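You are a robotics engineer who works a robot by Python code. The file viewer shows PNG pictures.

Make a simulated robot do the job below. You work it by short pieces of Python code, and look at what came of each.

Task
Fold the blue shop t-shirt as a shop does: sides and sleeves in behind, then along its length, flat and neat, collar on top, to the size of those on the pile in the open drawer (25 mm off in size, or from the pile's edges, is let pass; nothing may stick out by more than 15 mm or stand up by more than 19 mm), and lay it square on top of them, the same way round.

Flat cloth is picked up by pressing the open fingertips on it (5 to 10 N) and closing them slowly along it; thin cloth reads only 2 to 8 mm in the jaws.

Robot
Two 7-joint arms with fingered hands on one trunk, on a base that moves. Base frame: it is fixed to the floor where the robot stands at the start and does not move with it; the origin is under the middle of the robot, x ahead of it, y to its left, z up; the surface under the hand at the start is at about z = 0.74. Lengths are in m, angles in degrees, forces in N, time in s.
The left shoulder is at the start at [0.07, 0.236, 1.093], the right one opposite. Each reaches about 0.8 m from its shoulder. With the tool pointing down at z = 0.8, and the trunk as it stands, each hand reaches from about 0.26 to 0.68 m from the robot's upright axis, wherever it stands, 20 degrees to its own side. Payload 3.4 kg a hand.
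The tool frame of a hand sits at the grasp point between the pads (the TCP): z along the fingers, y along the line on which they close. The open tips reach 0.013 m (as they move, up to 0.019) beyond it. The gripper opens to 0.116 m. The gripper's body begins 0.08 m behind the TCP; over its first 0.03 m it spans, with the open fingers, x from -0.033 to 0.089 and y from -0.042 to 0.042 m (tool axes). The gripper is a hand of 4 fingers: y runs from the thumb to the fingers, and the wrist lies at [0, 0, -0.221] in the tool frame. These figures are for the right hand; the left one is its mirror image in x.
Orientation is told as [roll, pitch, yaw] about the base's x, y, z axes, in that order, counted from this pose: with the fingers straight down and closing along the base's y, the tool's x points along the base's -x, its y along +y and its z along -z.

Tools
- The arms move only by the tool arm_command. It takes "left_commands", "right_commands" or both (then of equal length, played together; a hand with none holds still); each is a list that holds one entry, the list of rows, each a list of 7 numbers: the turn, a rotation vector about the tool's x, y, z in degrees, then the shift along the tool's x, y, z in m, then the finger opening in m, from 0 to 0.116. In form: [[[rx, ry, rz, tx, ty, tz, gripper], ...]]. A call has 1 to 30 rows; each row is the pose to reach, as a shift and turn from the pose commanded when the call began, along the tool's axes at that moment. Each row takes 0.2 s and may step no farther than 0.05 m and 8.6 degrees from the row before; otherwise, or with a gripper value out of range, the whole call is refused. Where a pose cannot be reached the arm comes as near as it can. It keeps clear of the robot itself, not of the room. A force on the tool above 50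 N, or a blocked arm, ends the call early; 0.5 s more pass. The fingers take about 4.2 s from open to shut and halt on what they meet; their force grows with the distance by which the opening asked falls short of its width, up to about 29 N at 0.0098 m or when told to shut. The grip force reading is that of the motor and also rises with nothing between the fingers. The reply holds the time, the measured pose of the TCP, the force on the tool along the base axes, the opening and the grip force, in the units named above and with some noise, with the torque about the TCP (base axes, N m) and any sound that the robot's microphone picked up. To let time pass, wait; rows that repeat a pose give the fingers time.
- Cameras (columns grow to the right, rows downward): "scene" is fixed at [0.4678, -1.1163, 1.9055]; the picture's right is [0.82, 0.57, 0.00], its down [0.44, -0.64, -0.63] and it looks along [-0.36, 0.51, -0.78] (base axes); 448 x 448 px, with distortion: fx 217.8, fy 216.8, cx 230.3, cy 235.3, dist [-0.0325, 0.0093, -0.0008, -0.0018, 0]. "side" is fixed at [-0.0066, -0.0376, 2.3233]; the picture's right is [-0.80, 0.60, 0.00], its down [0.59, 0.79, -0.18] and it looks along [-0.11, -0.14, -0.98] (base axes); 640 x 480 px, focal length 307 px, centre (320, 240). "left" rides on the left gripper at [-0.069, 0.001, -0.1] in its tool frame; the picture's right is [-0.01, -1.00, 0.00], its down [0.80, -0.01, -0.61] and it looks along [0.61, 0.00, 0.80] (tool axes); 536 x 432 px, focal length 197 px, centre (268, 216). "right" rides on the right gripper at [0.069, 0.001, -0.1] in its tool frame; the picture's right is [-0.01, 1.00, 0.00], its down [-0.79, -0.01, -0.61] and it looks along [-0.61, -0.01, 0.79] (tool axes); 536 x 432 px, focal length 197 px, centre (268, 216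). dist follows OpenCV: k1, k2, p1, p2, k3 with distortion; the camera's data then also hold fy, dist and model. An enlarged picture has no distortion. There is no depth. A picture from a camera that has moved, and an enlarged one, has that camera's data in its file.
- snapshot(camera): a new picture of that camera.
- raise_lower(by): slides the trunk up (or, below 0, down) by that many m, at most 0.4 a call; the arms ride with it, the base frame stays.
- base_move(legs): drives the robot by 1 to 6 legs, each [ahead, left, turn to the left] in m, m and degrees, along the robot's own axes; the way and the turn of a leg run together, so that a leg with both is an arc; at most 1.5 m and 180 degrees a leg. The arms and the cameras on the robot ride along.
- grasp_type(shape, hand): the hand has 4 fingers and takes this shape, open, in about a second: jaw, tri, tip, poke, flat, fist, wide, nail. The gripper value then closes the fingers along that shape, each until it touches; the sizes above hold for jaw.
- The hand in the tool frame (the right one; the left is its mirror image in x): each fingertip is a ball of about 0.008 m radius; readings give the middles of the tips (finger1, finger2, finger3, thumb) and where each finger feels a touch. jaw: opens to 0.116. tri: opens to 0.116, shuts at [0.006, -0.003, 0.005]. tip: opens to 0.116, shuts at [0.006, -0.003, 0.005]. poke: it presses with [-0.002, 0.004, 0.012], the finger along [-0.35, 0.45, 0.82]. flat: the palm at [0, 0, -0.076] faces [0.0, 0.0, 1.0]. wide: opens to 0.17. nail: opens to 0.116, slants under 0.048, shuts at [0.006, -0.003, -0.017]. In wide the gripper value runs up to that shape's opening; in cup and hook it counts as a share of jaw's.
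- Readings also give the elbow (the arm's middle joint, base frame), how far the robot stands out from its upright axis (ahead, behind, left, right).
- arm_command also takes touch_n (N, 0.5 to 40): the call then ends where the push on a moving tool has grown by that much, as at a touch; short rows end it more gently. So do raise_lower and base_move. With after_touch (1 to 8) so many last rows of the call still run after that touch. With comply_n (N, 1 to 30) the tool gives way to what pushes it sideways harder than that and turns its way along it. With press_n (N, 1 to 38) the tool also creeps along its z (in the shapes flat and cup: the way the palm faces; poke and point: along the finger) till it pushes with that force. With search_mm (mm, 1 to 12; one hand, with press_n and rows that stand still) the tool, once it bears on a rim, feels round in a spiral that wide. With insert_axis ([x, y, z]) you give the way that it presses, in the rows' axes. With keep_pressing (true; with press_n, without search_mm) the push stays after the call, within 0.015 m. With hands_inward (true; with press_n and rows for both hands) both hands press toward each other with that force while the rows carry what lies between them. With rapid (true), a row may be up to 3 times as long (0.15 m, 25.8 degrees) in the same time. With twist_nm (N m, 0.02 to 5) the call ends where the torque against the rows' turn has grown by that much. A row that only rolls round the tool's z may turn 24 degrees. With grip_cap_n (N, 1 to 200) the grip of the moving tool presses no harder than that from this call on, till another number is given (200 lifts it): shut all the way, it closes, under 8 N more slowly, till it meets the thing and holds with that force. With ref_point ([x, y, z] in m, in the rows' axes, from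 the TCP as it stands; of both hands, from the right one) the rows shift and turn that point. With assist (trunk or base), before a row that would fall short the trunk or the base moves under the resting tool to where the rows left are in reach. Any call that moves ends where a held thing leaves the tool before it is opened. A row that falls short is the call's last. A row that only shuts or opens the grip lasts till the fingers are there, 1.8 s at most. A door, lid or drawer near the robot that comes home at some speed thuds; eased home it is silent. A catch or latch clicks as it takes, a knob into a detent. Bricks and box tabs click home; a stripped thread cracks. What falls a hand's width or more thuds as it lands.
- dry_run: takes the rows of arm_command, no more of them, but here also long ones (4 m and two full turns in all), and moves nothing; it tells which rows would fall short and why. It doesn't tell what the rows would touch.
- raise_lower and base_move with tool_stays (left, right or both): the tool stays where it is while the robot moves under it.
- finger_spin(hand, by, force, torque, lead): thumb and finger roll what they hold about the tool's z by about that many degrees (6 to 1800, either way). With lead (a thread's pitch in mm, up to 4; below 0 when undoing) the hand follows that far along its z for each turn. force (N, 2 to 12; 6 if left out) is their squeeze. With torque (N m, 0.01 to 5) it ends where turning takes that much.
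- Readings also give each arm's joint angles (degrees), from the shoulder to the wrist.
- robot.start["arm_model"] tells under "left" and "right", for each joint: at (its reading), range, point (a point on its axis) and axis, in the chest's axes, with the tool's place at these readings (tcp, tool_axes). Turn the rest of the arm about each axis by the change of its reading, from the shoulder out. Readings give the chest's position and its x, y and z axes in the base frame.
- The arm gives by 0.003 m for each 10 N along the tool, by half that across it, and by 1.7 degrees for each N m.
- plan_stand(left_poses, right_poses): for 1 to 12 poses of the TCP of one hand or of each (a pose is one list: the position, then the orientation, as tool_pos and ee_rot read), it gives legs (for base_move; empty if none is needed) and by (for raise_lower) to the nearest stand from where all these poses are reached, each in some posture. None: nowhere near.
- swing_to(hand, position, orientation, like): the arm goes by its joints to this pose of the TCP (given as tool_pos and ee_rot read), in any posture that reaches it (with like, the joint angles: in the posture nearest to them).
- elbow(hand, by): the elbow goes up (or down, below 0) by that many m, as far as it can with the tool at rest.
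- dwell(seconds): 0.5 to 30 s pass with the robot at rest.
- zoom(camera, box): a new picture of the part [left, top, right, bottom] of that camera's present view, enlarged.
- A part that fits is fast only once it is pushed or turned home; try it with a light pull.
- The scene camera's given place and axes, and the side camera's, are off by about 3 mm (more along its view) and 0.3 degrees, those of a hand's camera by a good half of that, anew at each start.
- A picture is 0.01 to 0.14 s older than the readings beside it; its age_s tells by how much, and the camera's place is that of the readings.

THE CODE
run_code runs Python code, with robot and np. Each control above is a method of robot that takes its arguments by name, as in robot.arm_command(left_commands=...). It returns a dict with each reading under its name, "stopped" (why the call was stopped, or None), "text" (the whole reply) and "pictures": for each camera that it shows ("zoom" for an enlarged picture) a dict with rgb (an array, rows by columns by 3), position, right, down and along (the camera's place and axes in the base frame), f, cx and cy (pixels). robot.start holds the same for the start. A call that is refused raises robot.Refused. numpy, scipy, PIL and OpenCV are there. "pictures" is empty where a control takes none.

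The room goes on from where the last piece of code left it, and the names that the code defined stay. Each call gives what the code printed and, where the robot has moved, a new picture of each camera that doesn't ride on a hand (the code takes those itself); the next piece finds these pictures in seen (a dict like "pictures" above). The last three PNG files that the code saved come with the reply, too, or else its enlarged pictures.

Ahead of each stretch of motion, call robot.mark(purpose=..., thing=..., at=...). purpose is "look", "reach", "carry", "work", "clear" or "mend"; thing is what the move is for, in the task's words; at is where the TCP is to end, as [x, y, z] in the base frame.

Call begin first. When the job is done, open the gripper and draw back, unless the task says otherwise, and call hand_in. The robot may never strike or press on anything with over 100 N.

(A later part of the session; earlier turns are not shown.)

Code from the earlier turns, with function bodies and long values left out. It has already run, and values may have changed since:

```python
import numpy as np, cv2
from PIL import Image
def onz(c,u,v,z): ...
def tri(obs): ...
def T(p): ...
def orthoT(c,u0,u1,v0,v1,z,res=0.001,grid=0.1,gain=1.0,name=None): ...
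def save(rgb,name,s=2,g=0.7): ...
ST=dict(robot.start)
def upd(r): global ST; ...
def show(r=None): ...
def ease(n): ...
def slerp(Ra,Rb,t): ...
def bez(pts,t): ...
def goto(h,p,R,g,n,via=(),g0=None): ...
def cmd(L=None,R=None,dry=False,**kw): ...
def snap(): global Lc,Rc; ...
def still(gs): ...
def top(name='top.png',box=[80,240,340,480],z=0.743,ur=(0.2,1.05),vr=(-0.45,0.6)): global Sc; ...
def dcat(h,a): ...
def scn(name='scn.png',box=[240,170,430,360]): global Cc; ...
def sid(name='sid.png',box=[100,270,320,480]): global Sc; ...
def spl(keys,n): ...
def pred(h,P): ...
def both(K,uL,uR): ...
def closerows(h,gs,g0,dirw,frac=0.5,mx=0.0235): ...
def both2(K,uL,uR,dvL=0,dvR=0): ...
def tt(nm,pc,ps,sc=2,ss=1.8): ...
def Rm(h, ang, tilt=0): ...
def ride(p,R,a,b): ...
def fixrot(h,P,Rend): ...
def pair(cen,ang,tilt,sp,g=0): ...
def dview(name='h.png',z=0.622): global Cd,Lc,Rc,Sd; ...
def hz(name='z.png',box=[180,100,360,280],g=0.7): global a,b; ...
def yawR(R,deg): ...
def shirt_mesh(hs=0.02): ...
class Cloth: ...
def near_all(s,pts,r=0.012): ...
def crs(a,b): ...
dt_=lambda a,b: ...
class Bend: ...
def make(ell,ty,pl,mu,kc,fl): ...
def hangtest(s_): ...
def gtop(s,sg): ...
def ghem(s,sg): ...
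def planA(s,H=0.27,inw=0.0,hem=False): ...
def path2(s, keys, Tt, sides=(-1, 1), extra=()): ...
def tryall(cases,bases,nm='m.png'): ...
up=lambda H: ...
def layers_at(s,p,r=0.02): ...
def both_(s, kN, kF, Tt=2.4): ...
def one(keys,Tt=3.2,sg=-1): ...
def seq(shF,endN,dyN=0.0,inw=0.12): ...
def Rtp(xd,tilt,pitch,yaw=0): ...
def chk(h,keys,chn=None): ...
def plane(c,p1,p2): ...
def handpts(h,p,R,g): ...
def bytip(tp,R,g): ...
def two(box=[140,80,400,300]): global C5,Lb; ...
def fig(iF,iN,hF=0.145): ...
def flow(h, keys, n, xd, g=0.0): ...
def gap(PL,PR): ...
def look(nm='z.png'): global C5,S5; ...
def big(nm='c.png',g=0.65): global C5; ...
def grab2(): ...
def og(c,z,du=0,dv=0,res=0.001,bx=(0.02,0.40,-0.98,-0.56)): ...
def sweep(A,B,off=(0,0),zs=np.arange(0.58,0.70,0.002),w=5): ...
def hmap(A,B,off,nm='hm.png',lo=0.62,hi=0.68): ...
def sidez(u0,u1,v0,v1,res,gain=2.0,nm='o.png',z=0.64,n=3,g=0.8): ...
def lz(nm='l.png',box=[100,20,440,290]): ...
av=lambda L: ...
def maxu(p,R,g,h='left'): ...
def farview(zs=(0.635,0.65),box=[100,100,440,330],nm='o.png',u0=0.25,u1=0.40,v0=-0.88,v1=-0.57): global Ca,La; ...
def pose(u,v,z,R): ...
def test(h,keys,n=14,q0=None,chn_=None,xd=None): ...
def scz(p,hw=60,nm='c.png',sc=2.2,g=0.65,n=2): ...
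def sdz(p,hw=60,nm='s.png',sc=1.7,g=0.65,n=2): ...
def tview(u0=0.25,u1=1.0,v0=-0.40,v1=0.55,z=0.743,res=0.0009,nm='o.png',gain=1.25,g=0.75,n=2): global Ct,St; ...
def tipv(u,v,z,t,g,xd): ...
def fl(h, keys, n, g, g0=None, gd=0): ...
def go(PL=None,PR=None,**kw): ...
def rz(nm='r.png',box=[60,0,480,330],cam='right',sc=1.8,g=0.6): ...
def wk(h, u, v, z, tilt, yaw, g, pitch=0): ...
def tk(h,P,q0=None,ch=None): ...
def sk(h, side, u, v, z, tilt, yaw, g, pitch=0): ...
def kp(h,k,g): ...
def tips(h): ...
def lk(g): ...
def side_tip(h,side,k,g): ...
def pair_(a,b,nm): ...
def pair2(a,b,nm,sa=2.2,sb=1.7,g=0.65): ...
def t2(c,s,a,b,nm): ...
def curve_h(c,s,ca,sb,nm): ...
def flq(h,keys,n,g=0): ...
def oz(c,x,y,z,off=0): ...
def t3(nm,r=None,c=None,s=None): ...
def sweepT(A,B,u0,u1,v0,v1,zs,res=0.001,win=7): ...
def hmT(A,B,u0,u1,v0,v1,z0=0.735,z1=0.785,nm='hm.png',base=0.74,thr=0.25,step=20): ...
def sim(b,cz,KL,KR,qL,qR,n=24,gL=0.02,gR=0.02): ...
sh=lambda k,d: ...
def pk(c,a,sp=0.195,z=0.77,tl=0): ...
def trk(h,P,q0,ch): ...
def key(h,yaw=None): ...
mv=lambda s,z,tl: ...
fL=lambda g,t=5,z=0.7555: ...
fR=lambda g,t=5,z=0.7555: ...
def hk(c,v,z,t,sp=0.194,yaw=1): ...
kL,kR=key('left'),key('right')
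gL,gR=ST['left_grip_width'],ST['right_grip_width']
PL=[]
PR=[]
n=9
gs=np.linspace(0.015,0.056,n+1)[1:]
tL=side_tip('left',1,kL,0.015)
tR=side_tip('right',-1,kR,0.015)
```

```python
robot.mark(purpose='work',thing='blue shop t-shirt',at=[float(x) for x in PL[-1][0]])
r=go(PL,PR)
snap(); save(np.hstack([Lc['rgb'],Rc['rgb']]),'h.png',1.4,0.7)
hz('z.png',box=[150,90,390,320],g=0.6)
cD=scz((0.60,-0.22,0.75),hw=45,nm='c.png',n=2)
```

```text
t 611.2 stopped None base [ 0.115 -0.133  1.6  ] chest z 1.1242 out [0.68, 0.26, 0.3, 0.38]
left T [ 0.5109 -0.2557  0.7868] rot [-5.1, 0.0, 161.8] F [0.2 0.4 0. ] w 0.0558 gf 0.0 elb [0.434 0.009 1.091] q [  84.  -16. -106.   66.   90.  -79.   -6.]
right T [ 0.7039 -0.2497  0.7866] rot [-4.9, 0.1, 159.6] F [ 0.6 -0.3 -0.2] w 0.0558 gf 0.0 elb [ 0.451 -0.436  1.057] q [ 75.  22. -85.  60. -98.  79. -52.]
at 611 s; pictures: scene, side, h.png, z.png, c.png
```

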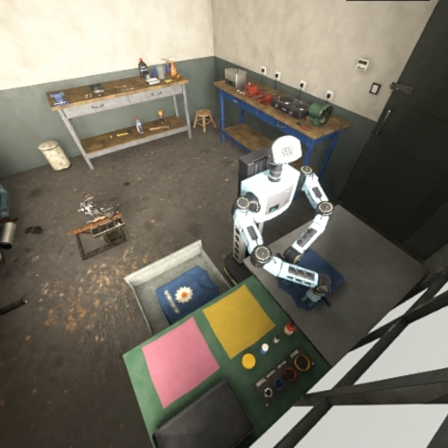

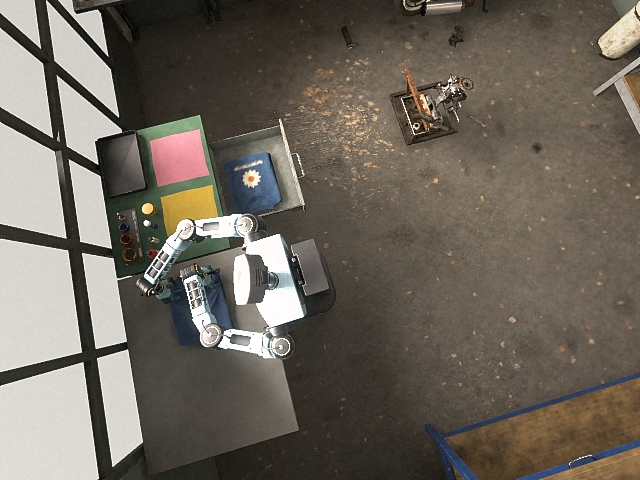

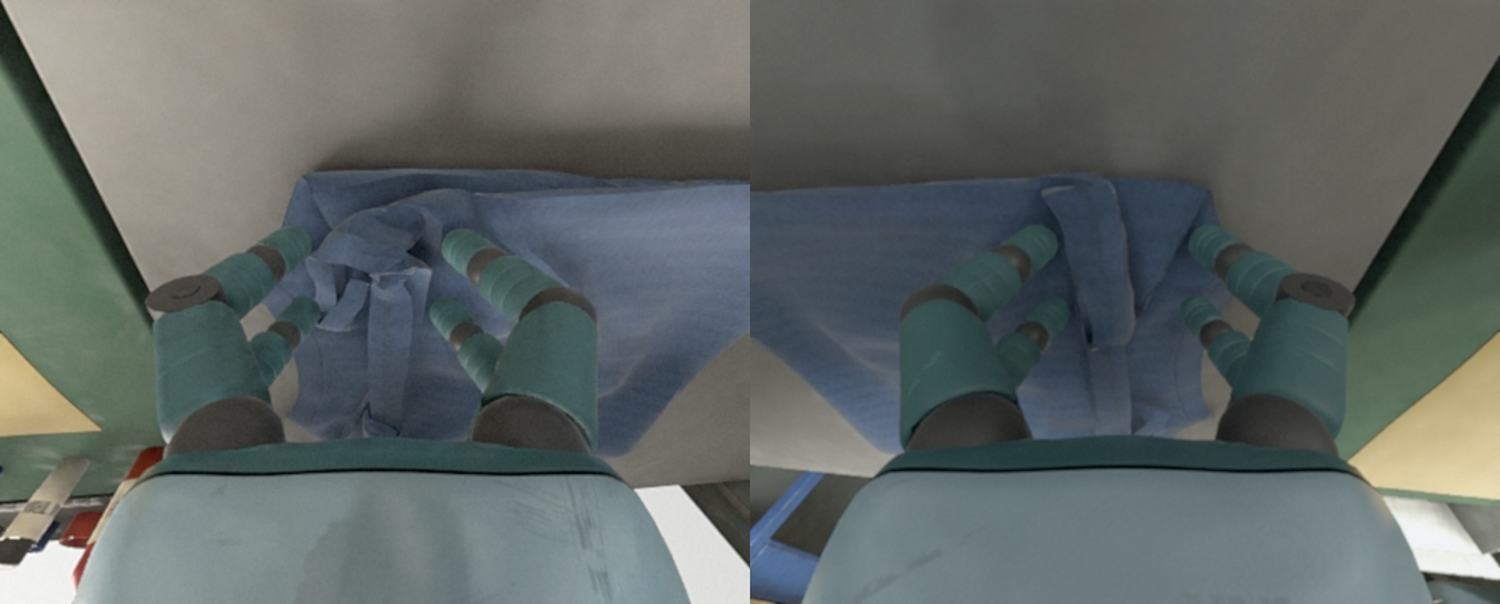

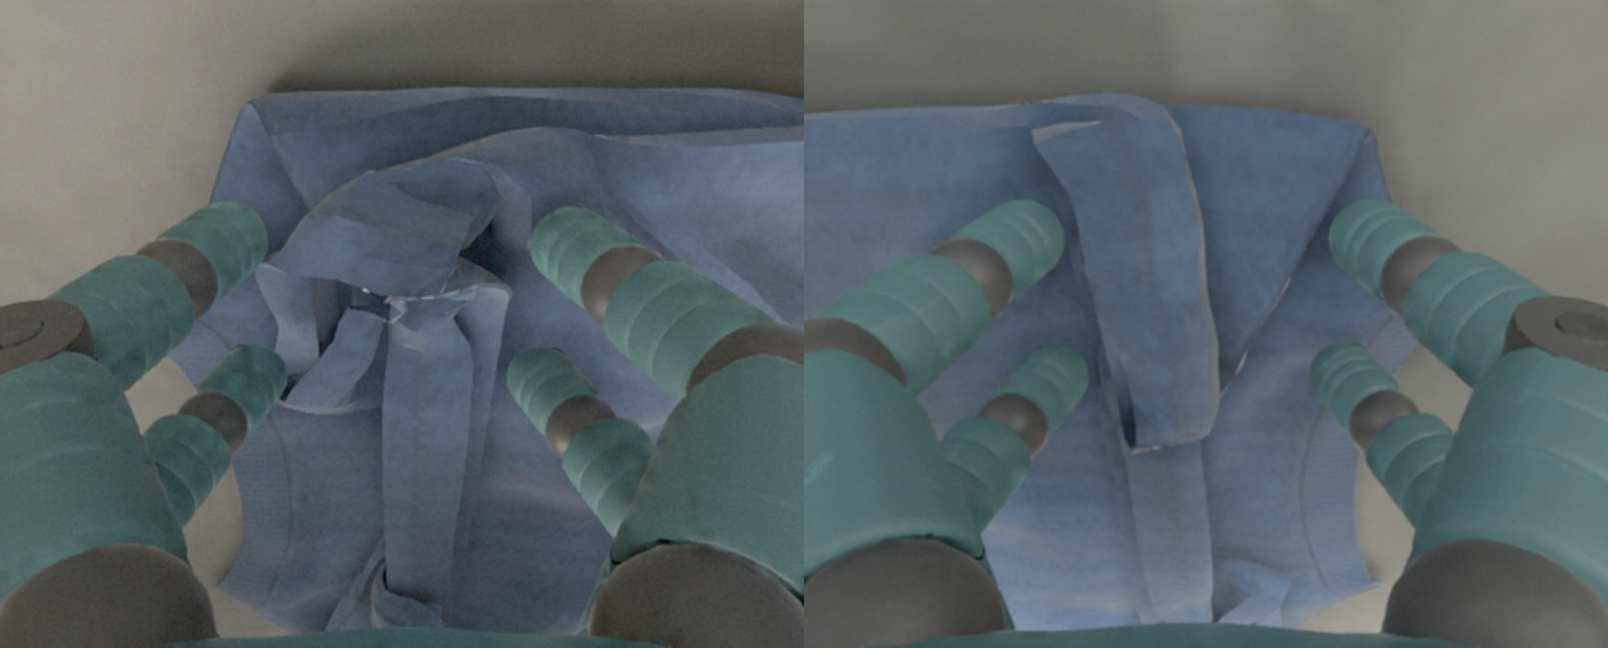

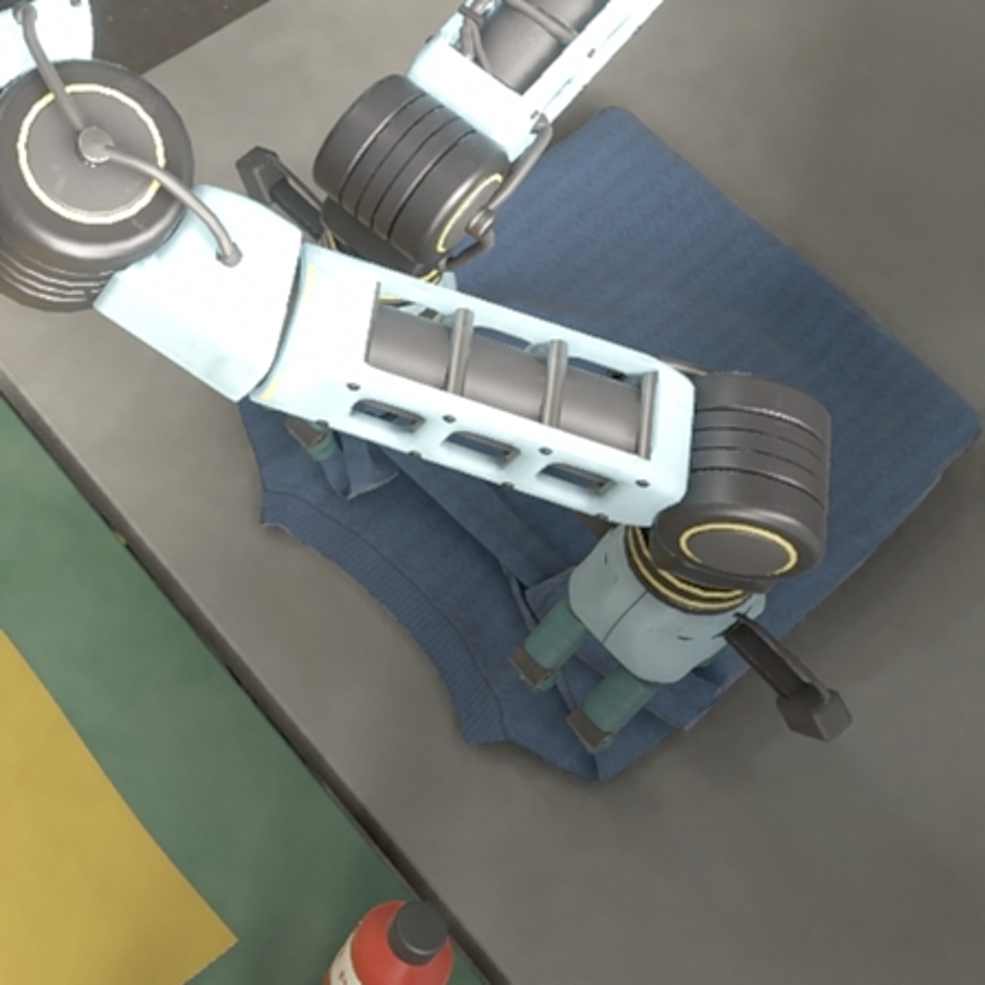

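```python
a=av([robot.zoom(camera='left',box=[205,120,325,255])['pictures']['zoom'] for _ in range(4)]); save(a['rgb'].astype(np.uint8),'a.png',2.3,0.55)
b=av([robot.zoom(camera='right',box=[200,110,330,265])['pictures']['zoom'] for _ in range(4)]); save(b['rgb'].astype(np.uint8),'b.png',2.3,0.55)
sD=sdz((0.60,-0.24,0.76),hw=42,nm='s.png',n=4,sc=2.0,g=0.55)
print(a['rgb'].shape,b['rgb'].shape)
```

```text
(432, 536, 3) (432, 536, 3)
at 611 s; pictures: a.png, b.png, s.png
```

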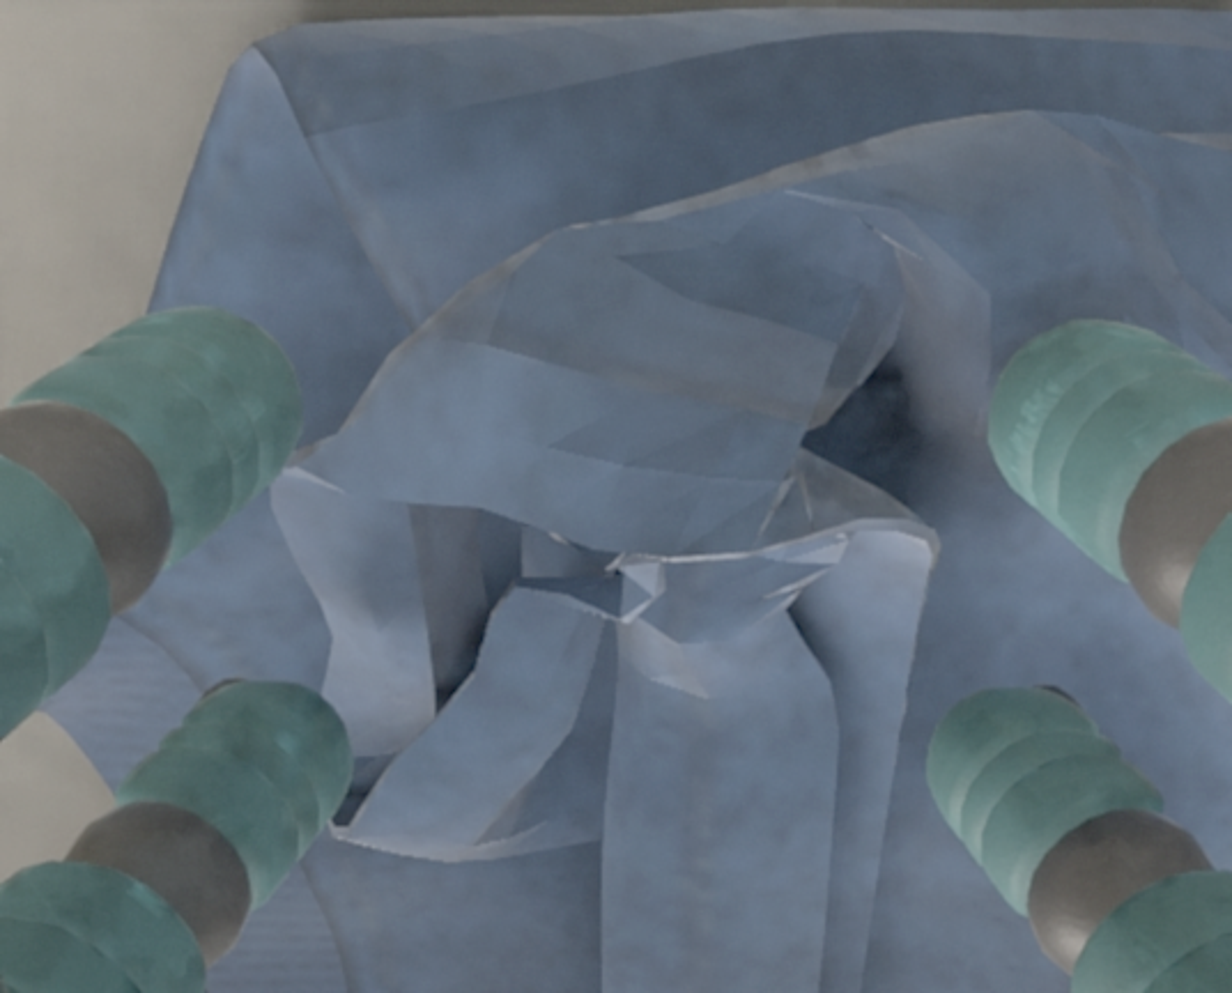

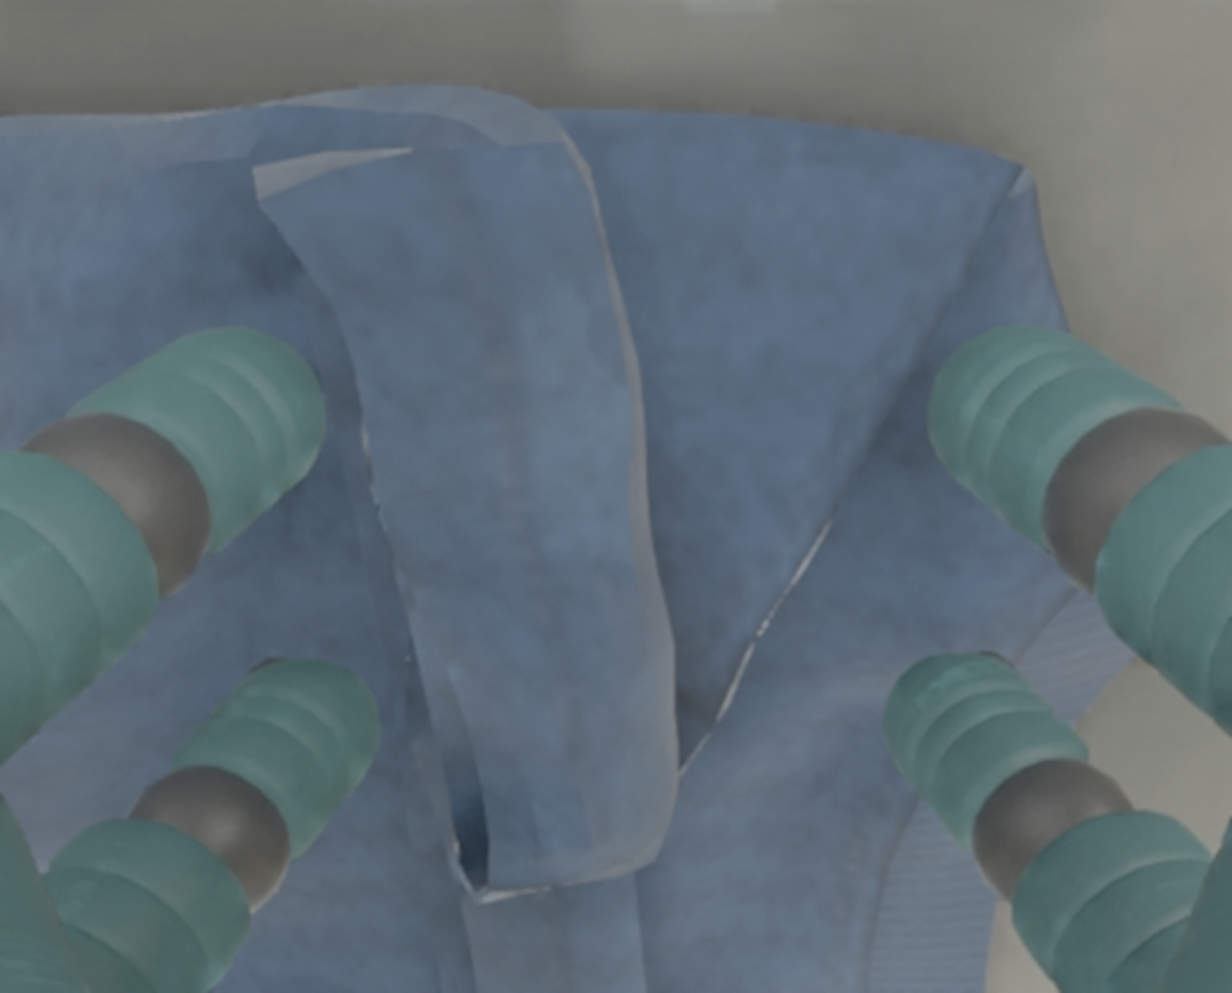

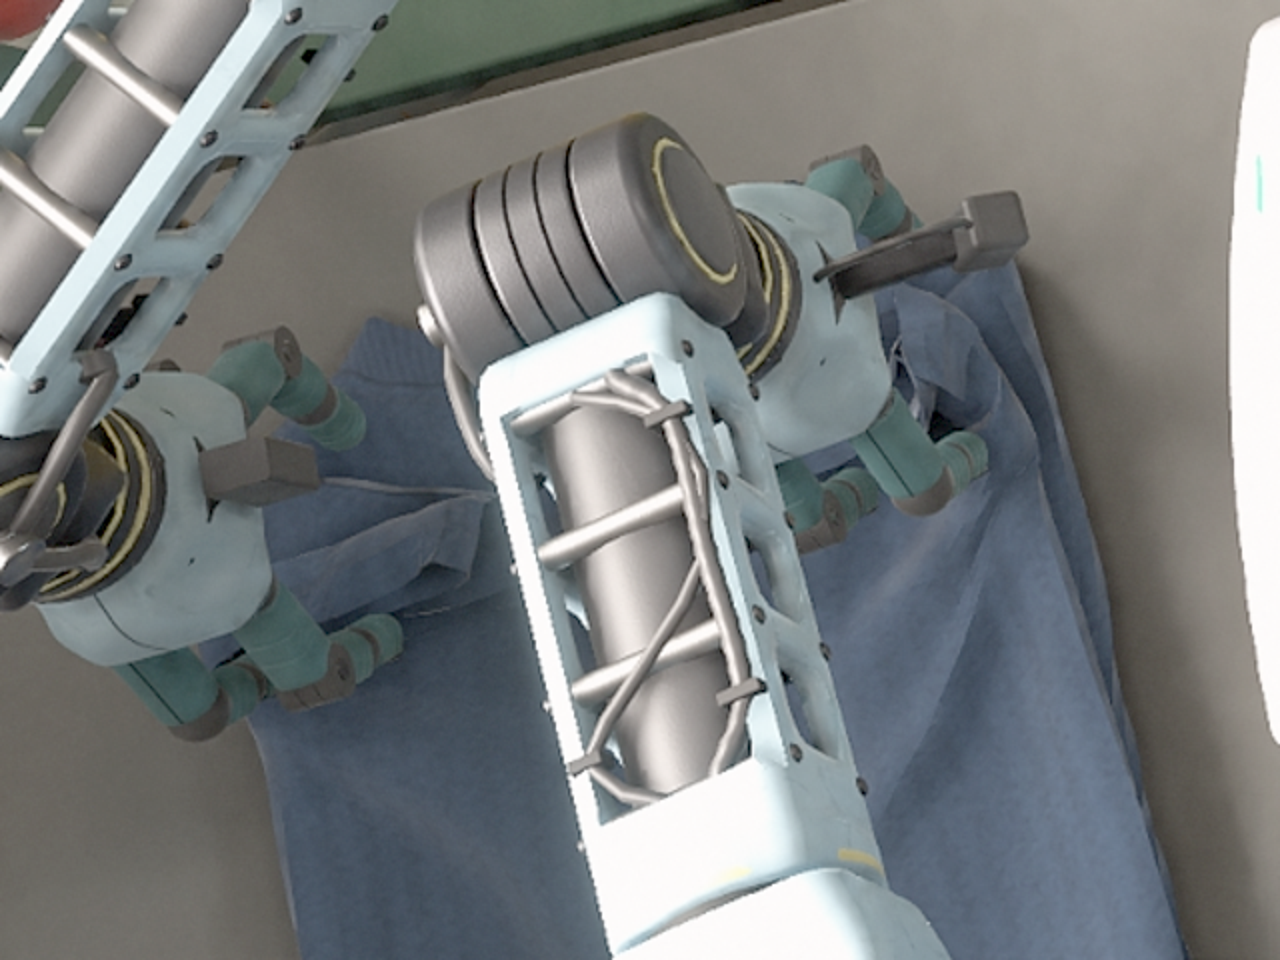

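```python
print(sD['rgb'].shape,cD['rgb'].shape)
for o in ([(b,478/2.3,897/2.3),(sD,470/2,580/2),(cD,528/2.2,592/2.2)],[(b,660/2.3,857/2.3),(sD,483/2,500/2)],[(a,290/2.3,468/2.3),(sD,888/2,290/2)],[(a,333/2.3,825/2.3),(cD,350/2.2,497/2.2)],[(a,885/2.3,370/2.3),(sD,948/2,420/2)],[(a,620/2.3,565/2.3),(sD,895/2,355/2)]):
    p,e=tri(o); print(np.round(T(p),4),np.round(e,4))
for nm,c,pts in (('a',a,[(935,540),(860,950),(600,950),(1030,110),(560,230),(255,45)]),('b',b,[(258,168),(375,485),(640,400),(440,85),(1025,168)])):
    for x,y in pts: print(nm,(x,y),[np.round(T(onz(c,x/2.3,y/2.3,z))[:2],4).tolist() for z in (0.755,0.765,0.775)])
```

```text
(480, 640, 3) (448, 448, 3)
[ 0.6539 -0.2367  0.7671] [0.012  0.0109 0.0192]
[ 0.6516 -0.2522  0.7674] [0.0003 0.0003]
[ 0.5128 -0.2868  0.7561] [0.0007 0.0007]
[ 0.5612 -0.2884  0.7532] [0.0022 0.0022]
[ 0.4942 -0.2355  0.776 ] [0.0018 0.0018]
[ 0.5029 -0.2586  0.7912] [0.0009 0.0009]
a (935, 540) [[0.521, -0.22], [0.5151, -0.2237], [0.5092, -0.2274]]
a (860, 950) [[0.5847, -0.2182], [0.574, -0.222], [0.5632, -0.2258]]
a (600, 950) [[0.5837, -0.2533], [0.573, -0.2545], [0.5624, -0.2556]]
a (1030, 110) [[0.4765, -0.2198], [0.474, -0.2235], [0.4714, -0.2272]]
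a (560, 230) [[0.4887, -0.2615], [0.4852, -0.2621], [0.4818, -0.2626]]
a (255, 45) [[0.474, -0.2874], [0.4717, -0.286], [0.4694, -0.2846]]
b (258, 168) [[0.7356, -0.2077], [0.7384, -0.2115], [0.7412, -0.2152]]
b (375, 485) [[0.6991, -0.2157], [0.7046, -0.2188], [0.7102, -0.222]]
b (640, 400) [[0.7116, -0.2476], [0.7162, -0.2484], [0.7208, -0.2492]]
b (440, 85) [[0.7441, -0.2275], [0.7462, -0.2298], [0.7484, -0.2321]]
b (1025, 168) [[0.738, -0.2855], [0.7406, -0.2834], [0.7432, -0.2813]]
at 611 s; pictures: none, as the robot has not moved
```

```python
g=0.056
kL,kR=key('left'),key('right')
print(np.round(side_tip('left',1,kL,g),4),np.round(side_tip('right',-1,kR,g),4))
def S2(v,z,t,dl=-0.004): return sk('left',1,0.5095,v+dl,z,t,3,g), sk('right',-1,0.7035,v,z,-t,181,g)
ks=[S2(-0.203,0.777,4),S2(-0.207,0.7675,11),S2(-0.228,0.767,15),S2(-0.256,0.7675,15)]
PL=fl('left',[kL]+[k[0] for k in ks],13,g); PR=fl('right',[kR]+[k[1] for k in ks],13,g)
robot.mark(purpose='work',thing='blue shop t-shirt',at=[float(x) for x in PL[-1][0]])
r=go(PL,PR)
snap(); hz('z.png',box=[150,90,390,320],g=0.6)
cD=scz((0.60,-0.18,0.75),hw=45,nm='c.png',n=2)
```

```text
[ 0.5089 -0.2194  0.785 ] [ 0.7033 -0.2134  0.7847]
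t 614.5 stopped None base [ 0.115 -0.133  1.6  ] chest z 1.122 out [0.68, 0.26, 0.29, 0.35]
left T [ 0.5116 -0.293   0.7814] rot [14.9, 0.1, 161.8] F [0.5 1.5 0. ] w 0.0558 gf 0.1 elb [0.444 0.053 1.074] q [  81.   -7. -104.   77.   85.  -61.   -4.]
right T [ 0.7044 -0.2885  0.7813] rot [15.1, -0.3, 159.7] F [ 0.7 -0.6  0. ] w 0.0561 gf 0.1 elb [ 0.46  -0.403  1.065] q [  78.   15.  -94.   54. -106.   88.  -48.]
at 615 s; pictures: scene, side, z.png, c.png
```

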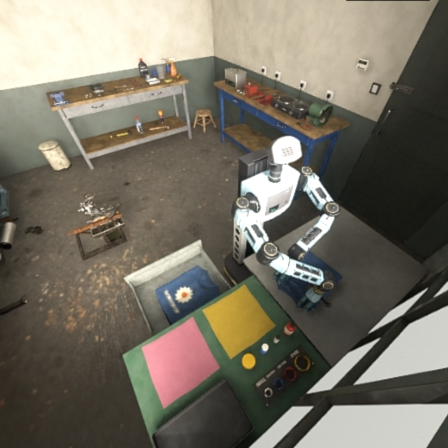

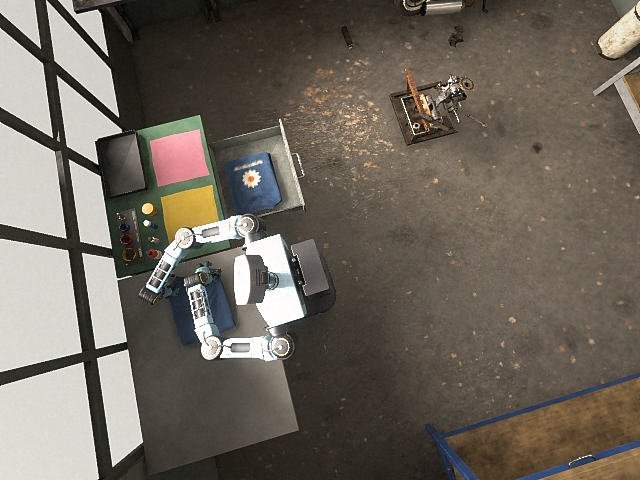

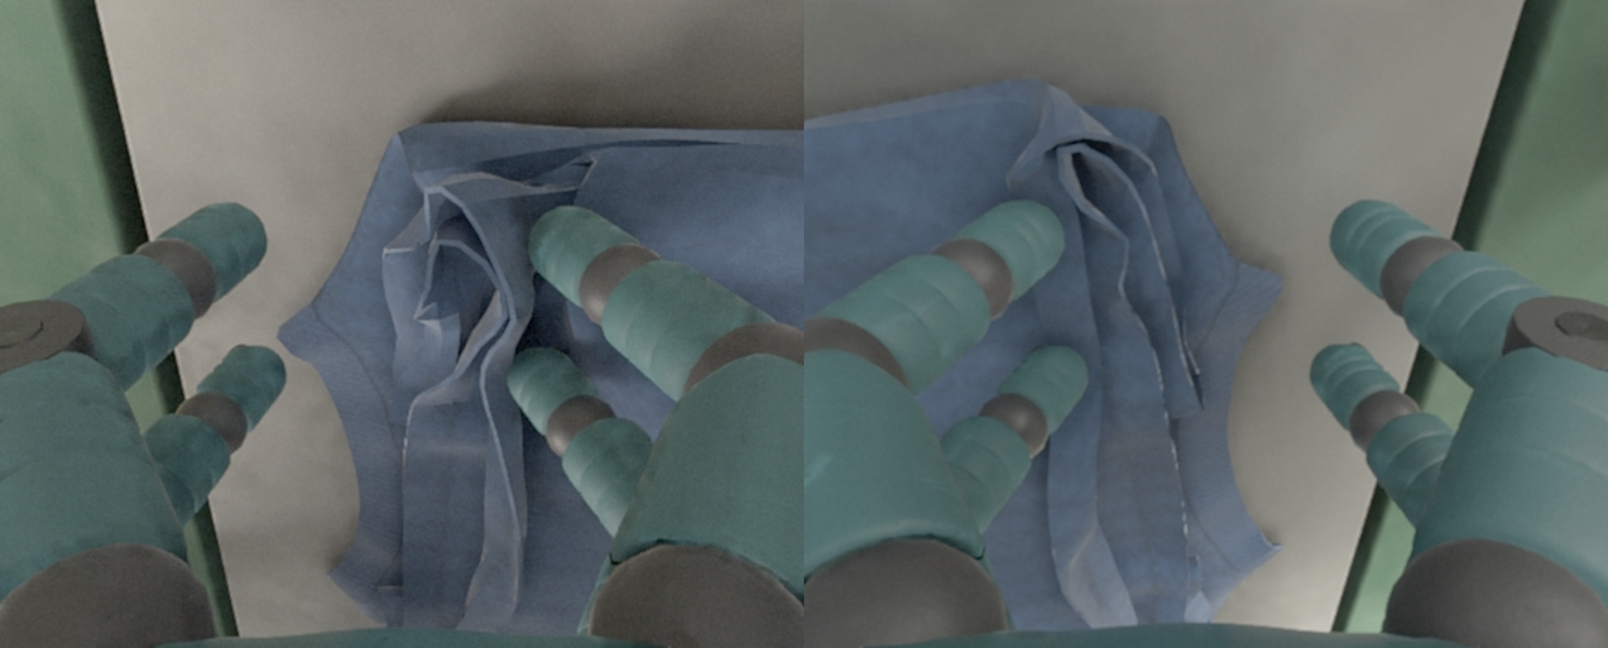

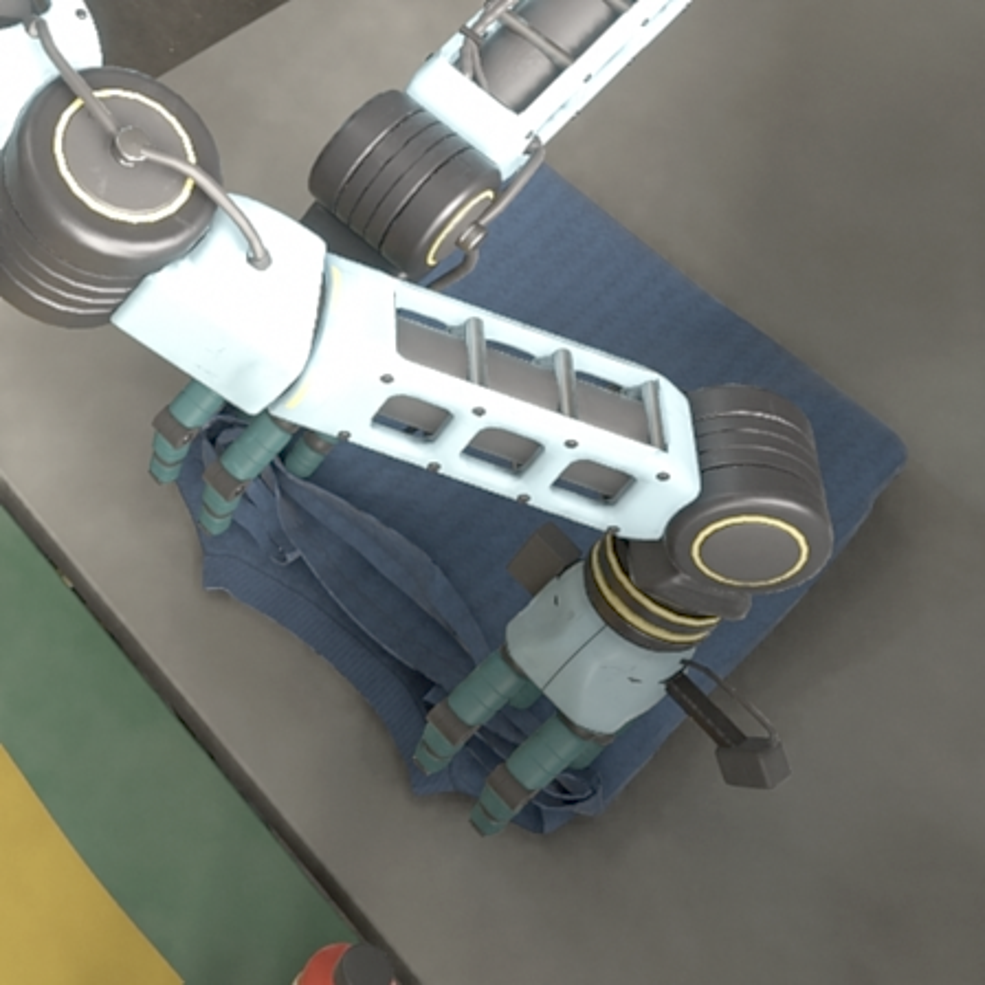

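```python
tview(0.40,0.80,-0.39,0.10,z=0.75,res=0.0006)
a=av([robot.zoom(camera='left',box=[205,110,335,275])['pictures']['zoom'] for _ in range(4)]); save(a['rgb'].astype(np.uint8),'a.png',2.0,0.55)
b=av([robot.zoom(camera='right',box=[200,100,330,275])['pictures']['zoom'] for _ in range(4)]); save(b['rgb'].astype(np.uint8),'b.png',2.0,0.55)
```

```text
at 615 s; pictures: o.png, a.png, b.png
```

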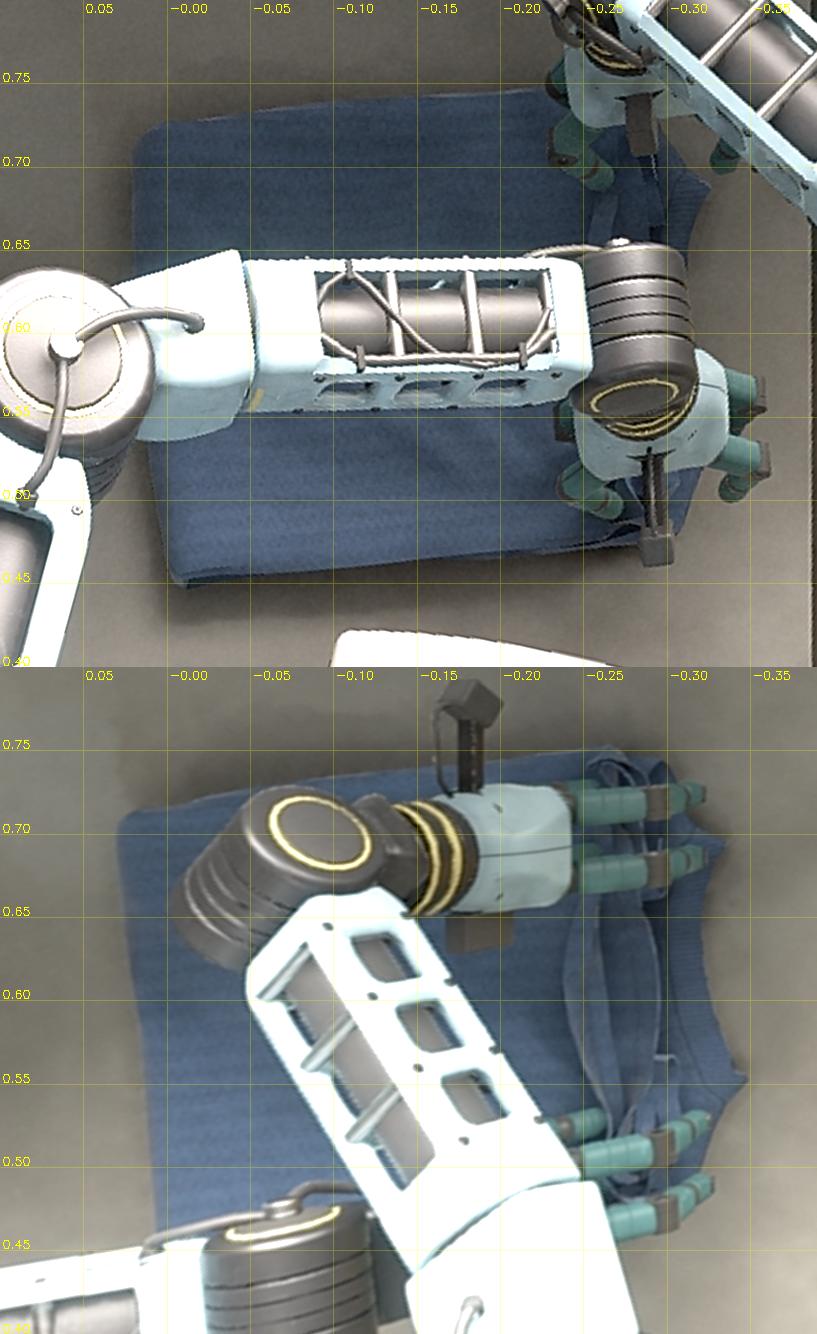

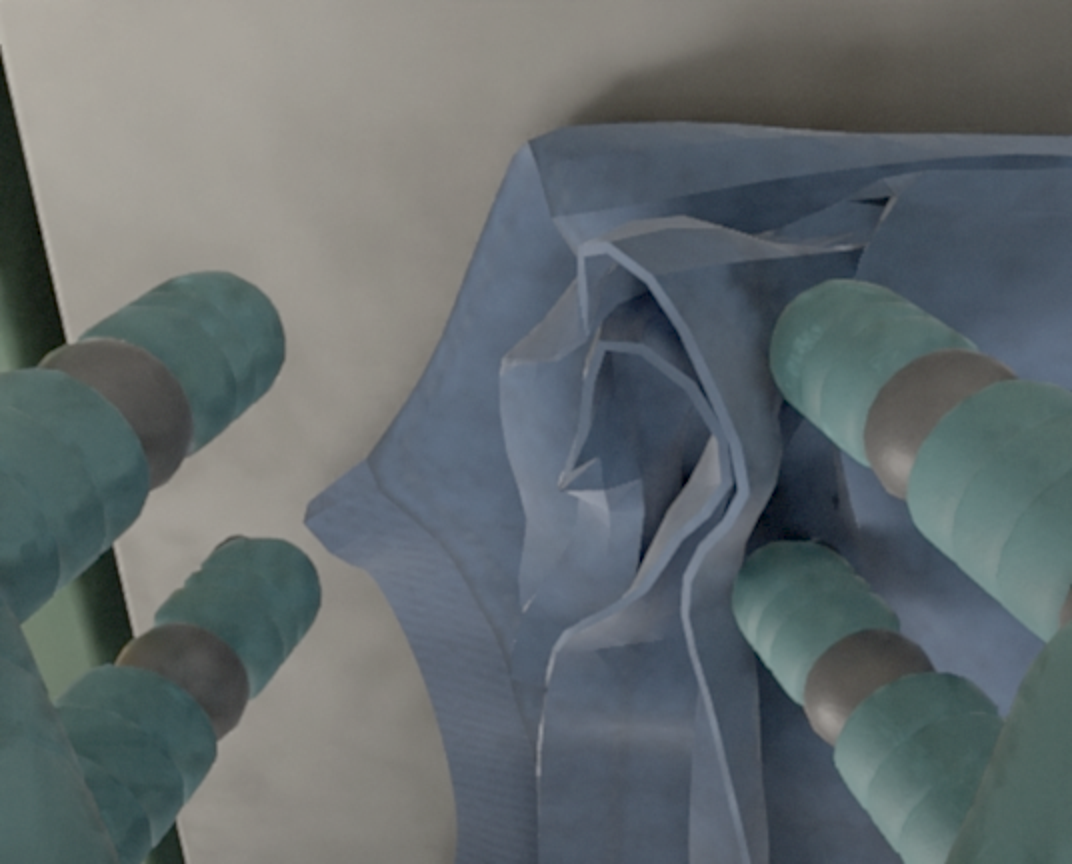

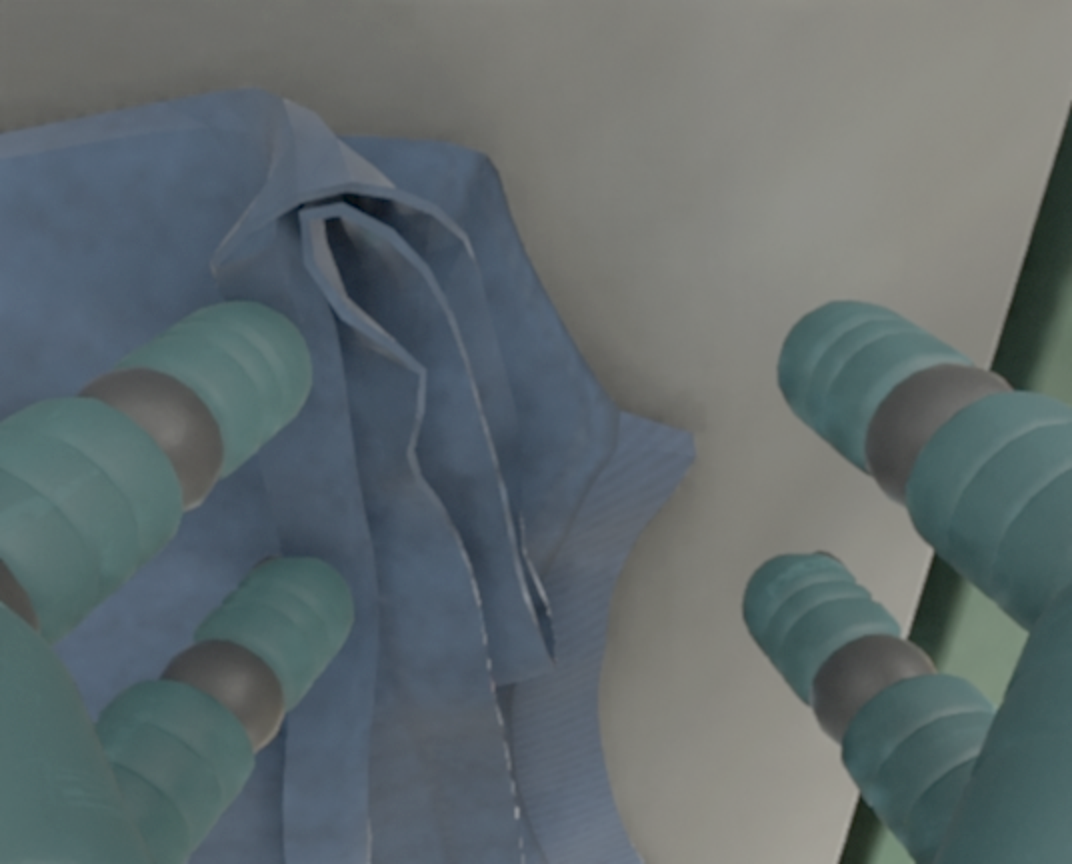

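```python
kL,kR=key('left'),key('right')
g=0.014
KL=[kL,(0.512,-0.288,0.803,9,0,4),(0.512,-0.240,0.806,3,0,4),(0.511,-0.219,0.790,1,0,4),(0.511,-0.218,0.773,1,0,4)]
KR=[kR,(0.703,-0.280,0.803,-9,0,182),(0.701,-0.230,0.806,-3,0,183),(0.700,-0.209,0.790,-1,0,183),(0.700,-0.208,0.773,-1,0,183)]
PL=fl('left',KL,13,g,0.056,gd=1); PR=fl('right',KR,13,g,0.056,gd=1)
robot.mark(purpose='work',thing='blue shop t-shirt',at=[float(x) for x in PL[-1][0]])
r=go(PL,PR)
r=upd(robot.arm_command(left_commands=still([g]*6),right_commands=still([g]*6),press_n=4)); show()
snap(); hz('z.png',box=[130,90,410,320],g=0.6)
cD=scz((0.60,-0.18,0.75),hw=45,nm='c.png',n=2)
```

```text
t 616.2 stopped stopped in row 4 (right hand): the held thing left the tool; the commanded pose is now the measured one base [ 0.115 -0.133  1.6  ] chest z 1.1219 out [0.68, 0.26, 0.3, 0.37]
left T [ 0.5118 -0.2878  0.8026] rot [9.0, 0.0, 162.3] F [ 0.5  0.5 -0.6] w 0.0389 gf 0.1 elb [0.443 0.039 1.089] q [  84.  -10. -102.   74.   88.  -69.   -3.]
right T [ 0.7027 -0.2801  0.8032] rot [9.1, 0.2, 160.8] F [ 0.1 -0.8  0.4] w 0.0393 gf 0.1 elb [ 0.458 -0.426  1.073] q [  80.   20.  -91.   60. -104.   87.  -49.]
t 618.5 stopped None base [ 0.115 -0.133  1.6  ] chest z 1.1219 out [0.68, 0.26, 0.3, 0.37]
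left T [ 0.5124 -0.2892  0.7939] rot [9.0, 0.1, 162.3] F [ 0.5  0.6 -0.1] w 0.0129 gf 0.1 elb [0.441 0.036 1.084] q [  83.  -10. -103.   73.   87.  -68.   -4.]
right T [ 0.7029 -0.2817  0.7961] rot [9.1, 0.2, 160.8] F [-0.4 -0.6  0.5] w 0.0135 gf 0.1 elb [ 0.457 -0.426  1.07 ] q [  79.   20.  -91.   60. -104.   86.  -49.]
at 618 s; pictures: scene, side, z.png, c.png
```

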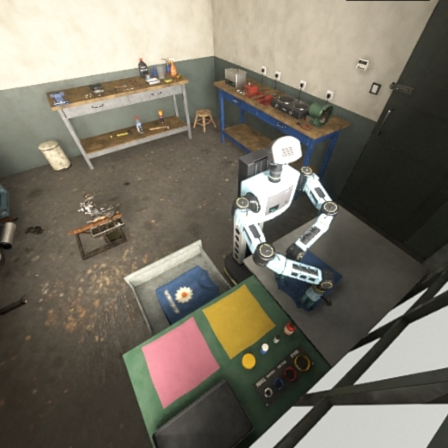

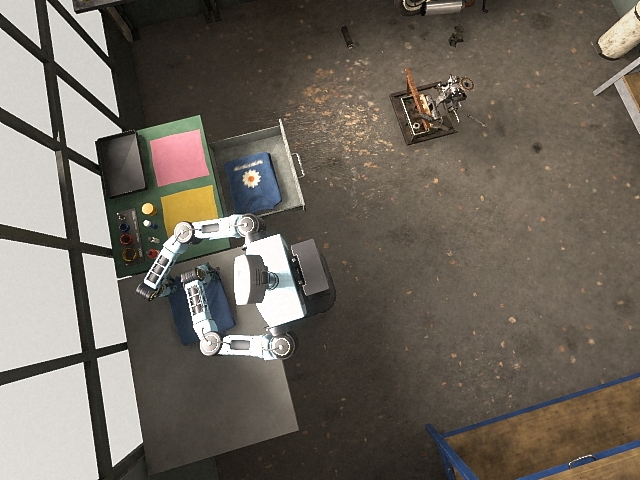

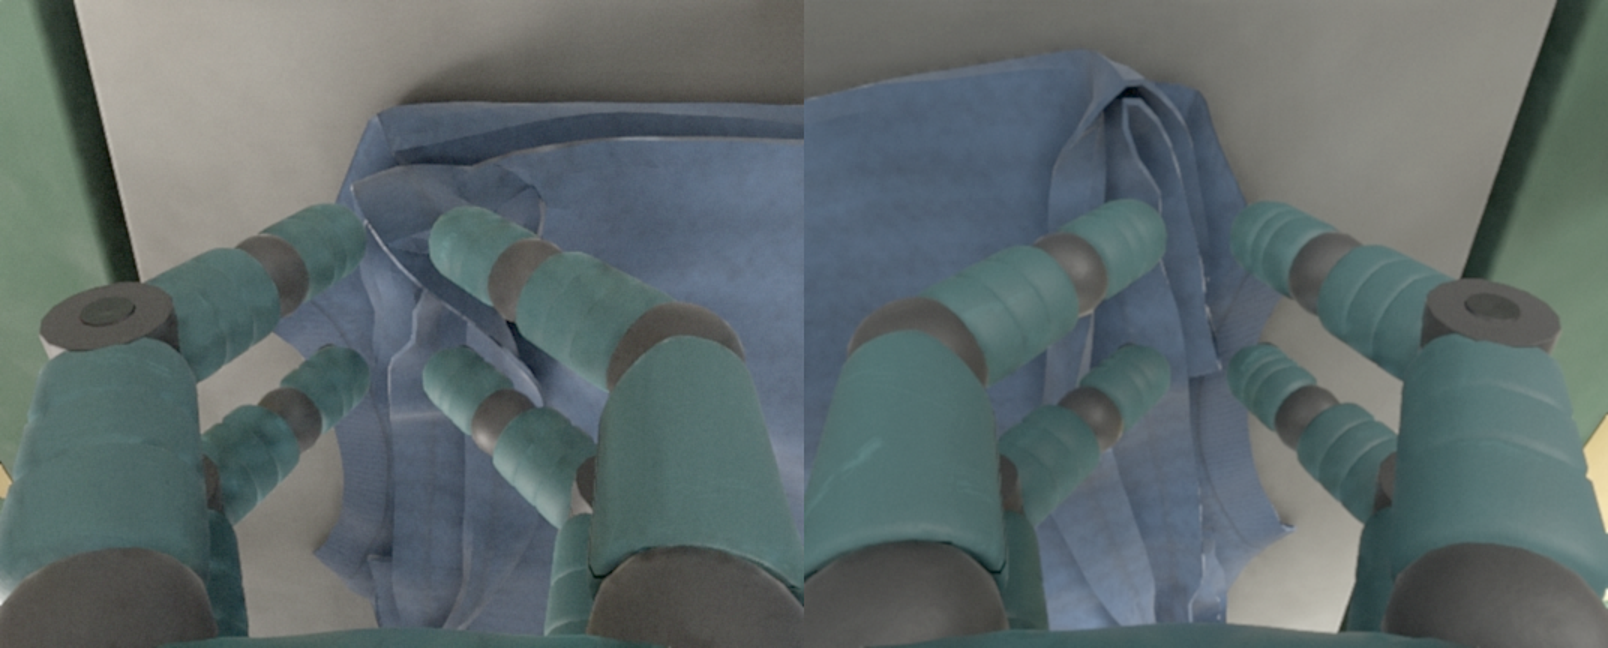

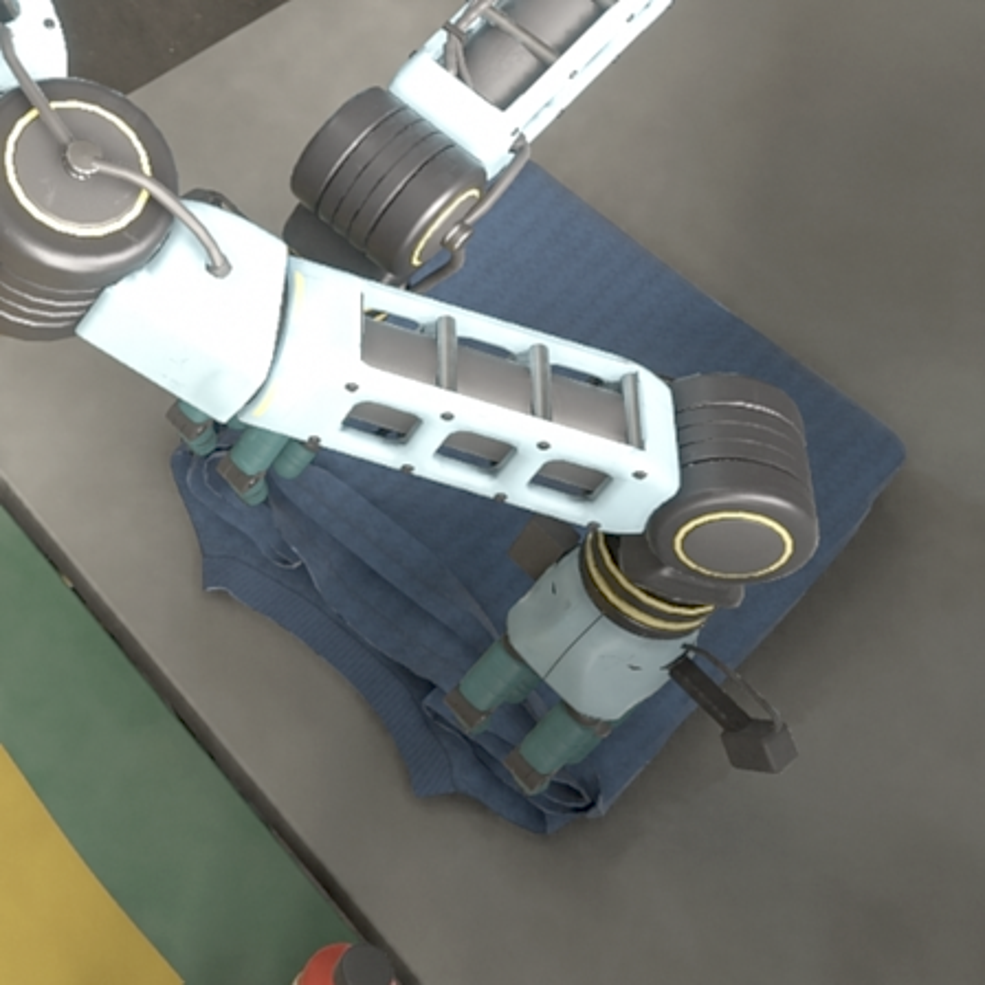

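```python
a=av([robot.zoom(camera='left',box=[190,90,370,320])['pictures']['zoom'] for _ in range(3)])
b=av([robot.zoom(camera='right',box=[170,90,350,320])['pictures']['zoom'] for _ in range(3)])
G=lambda c:dict(c,rgb=(255*(c['rgb']/255)**0.55).astype(np.uint8))
ims=[orthoT(G(c),0.45,0.77,-0.36,-0.16,0.765,res=0.0004,grid=0.02,gain=1.2) for c in (a,b,cD)]
Image.fromarray(np.hstack(ims)).save('o.png')
```

```text
at 618 s; pictures: o.png
```

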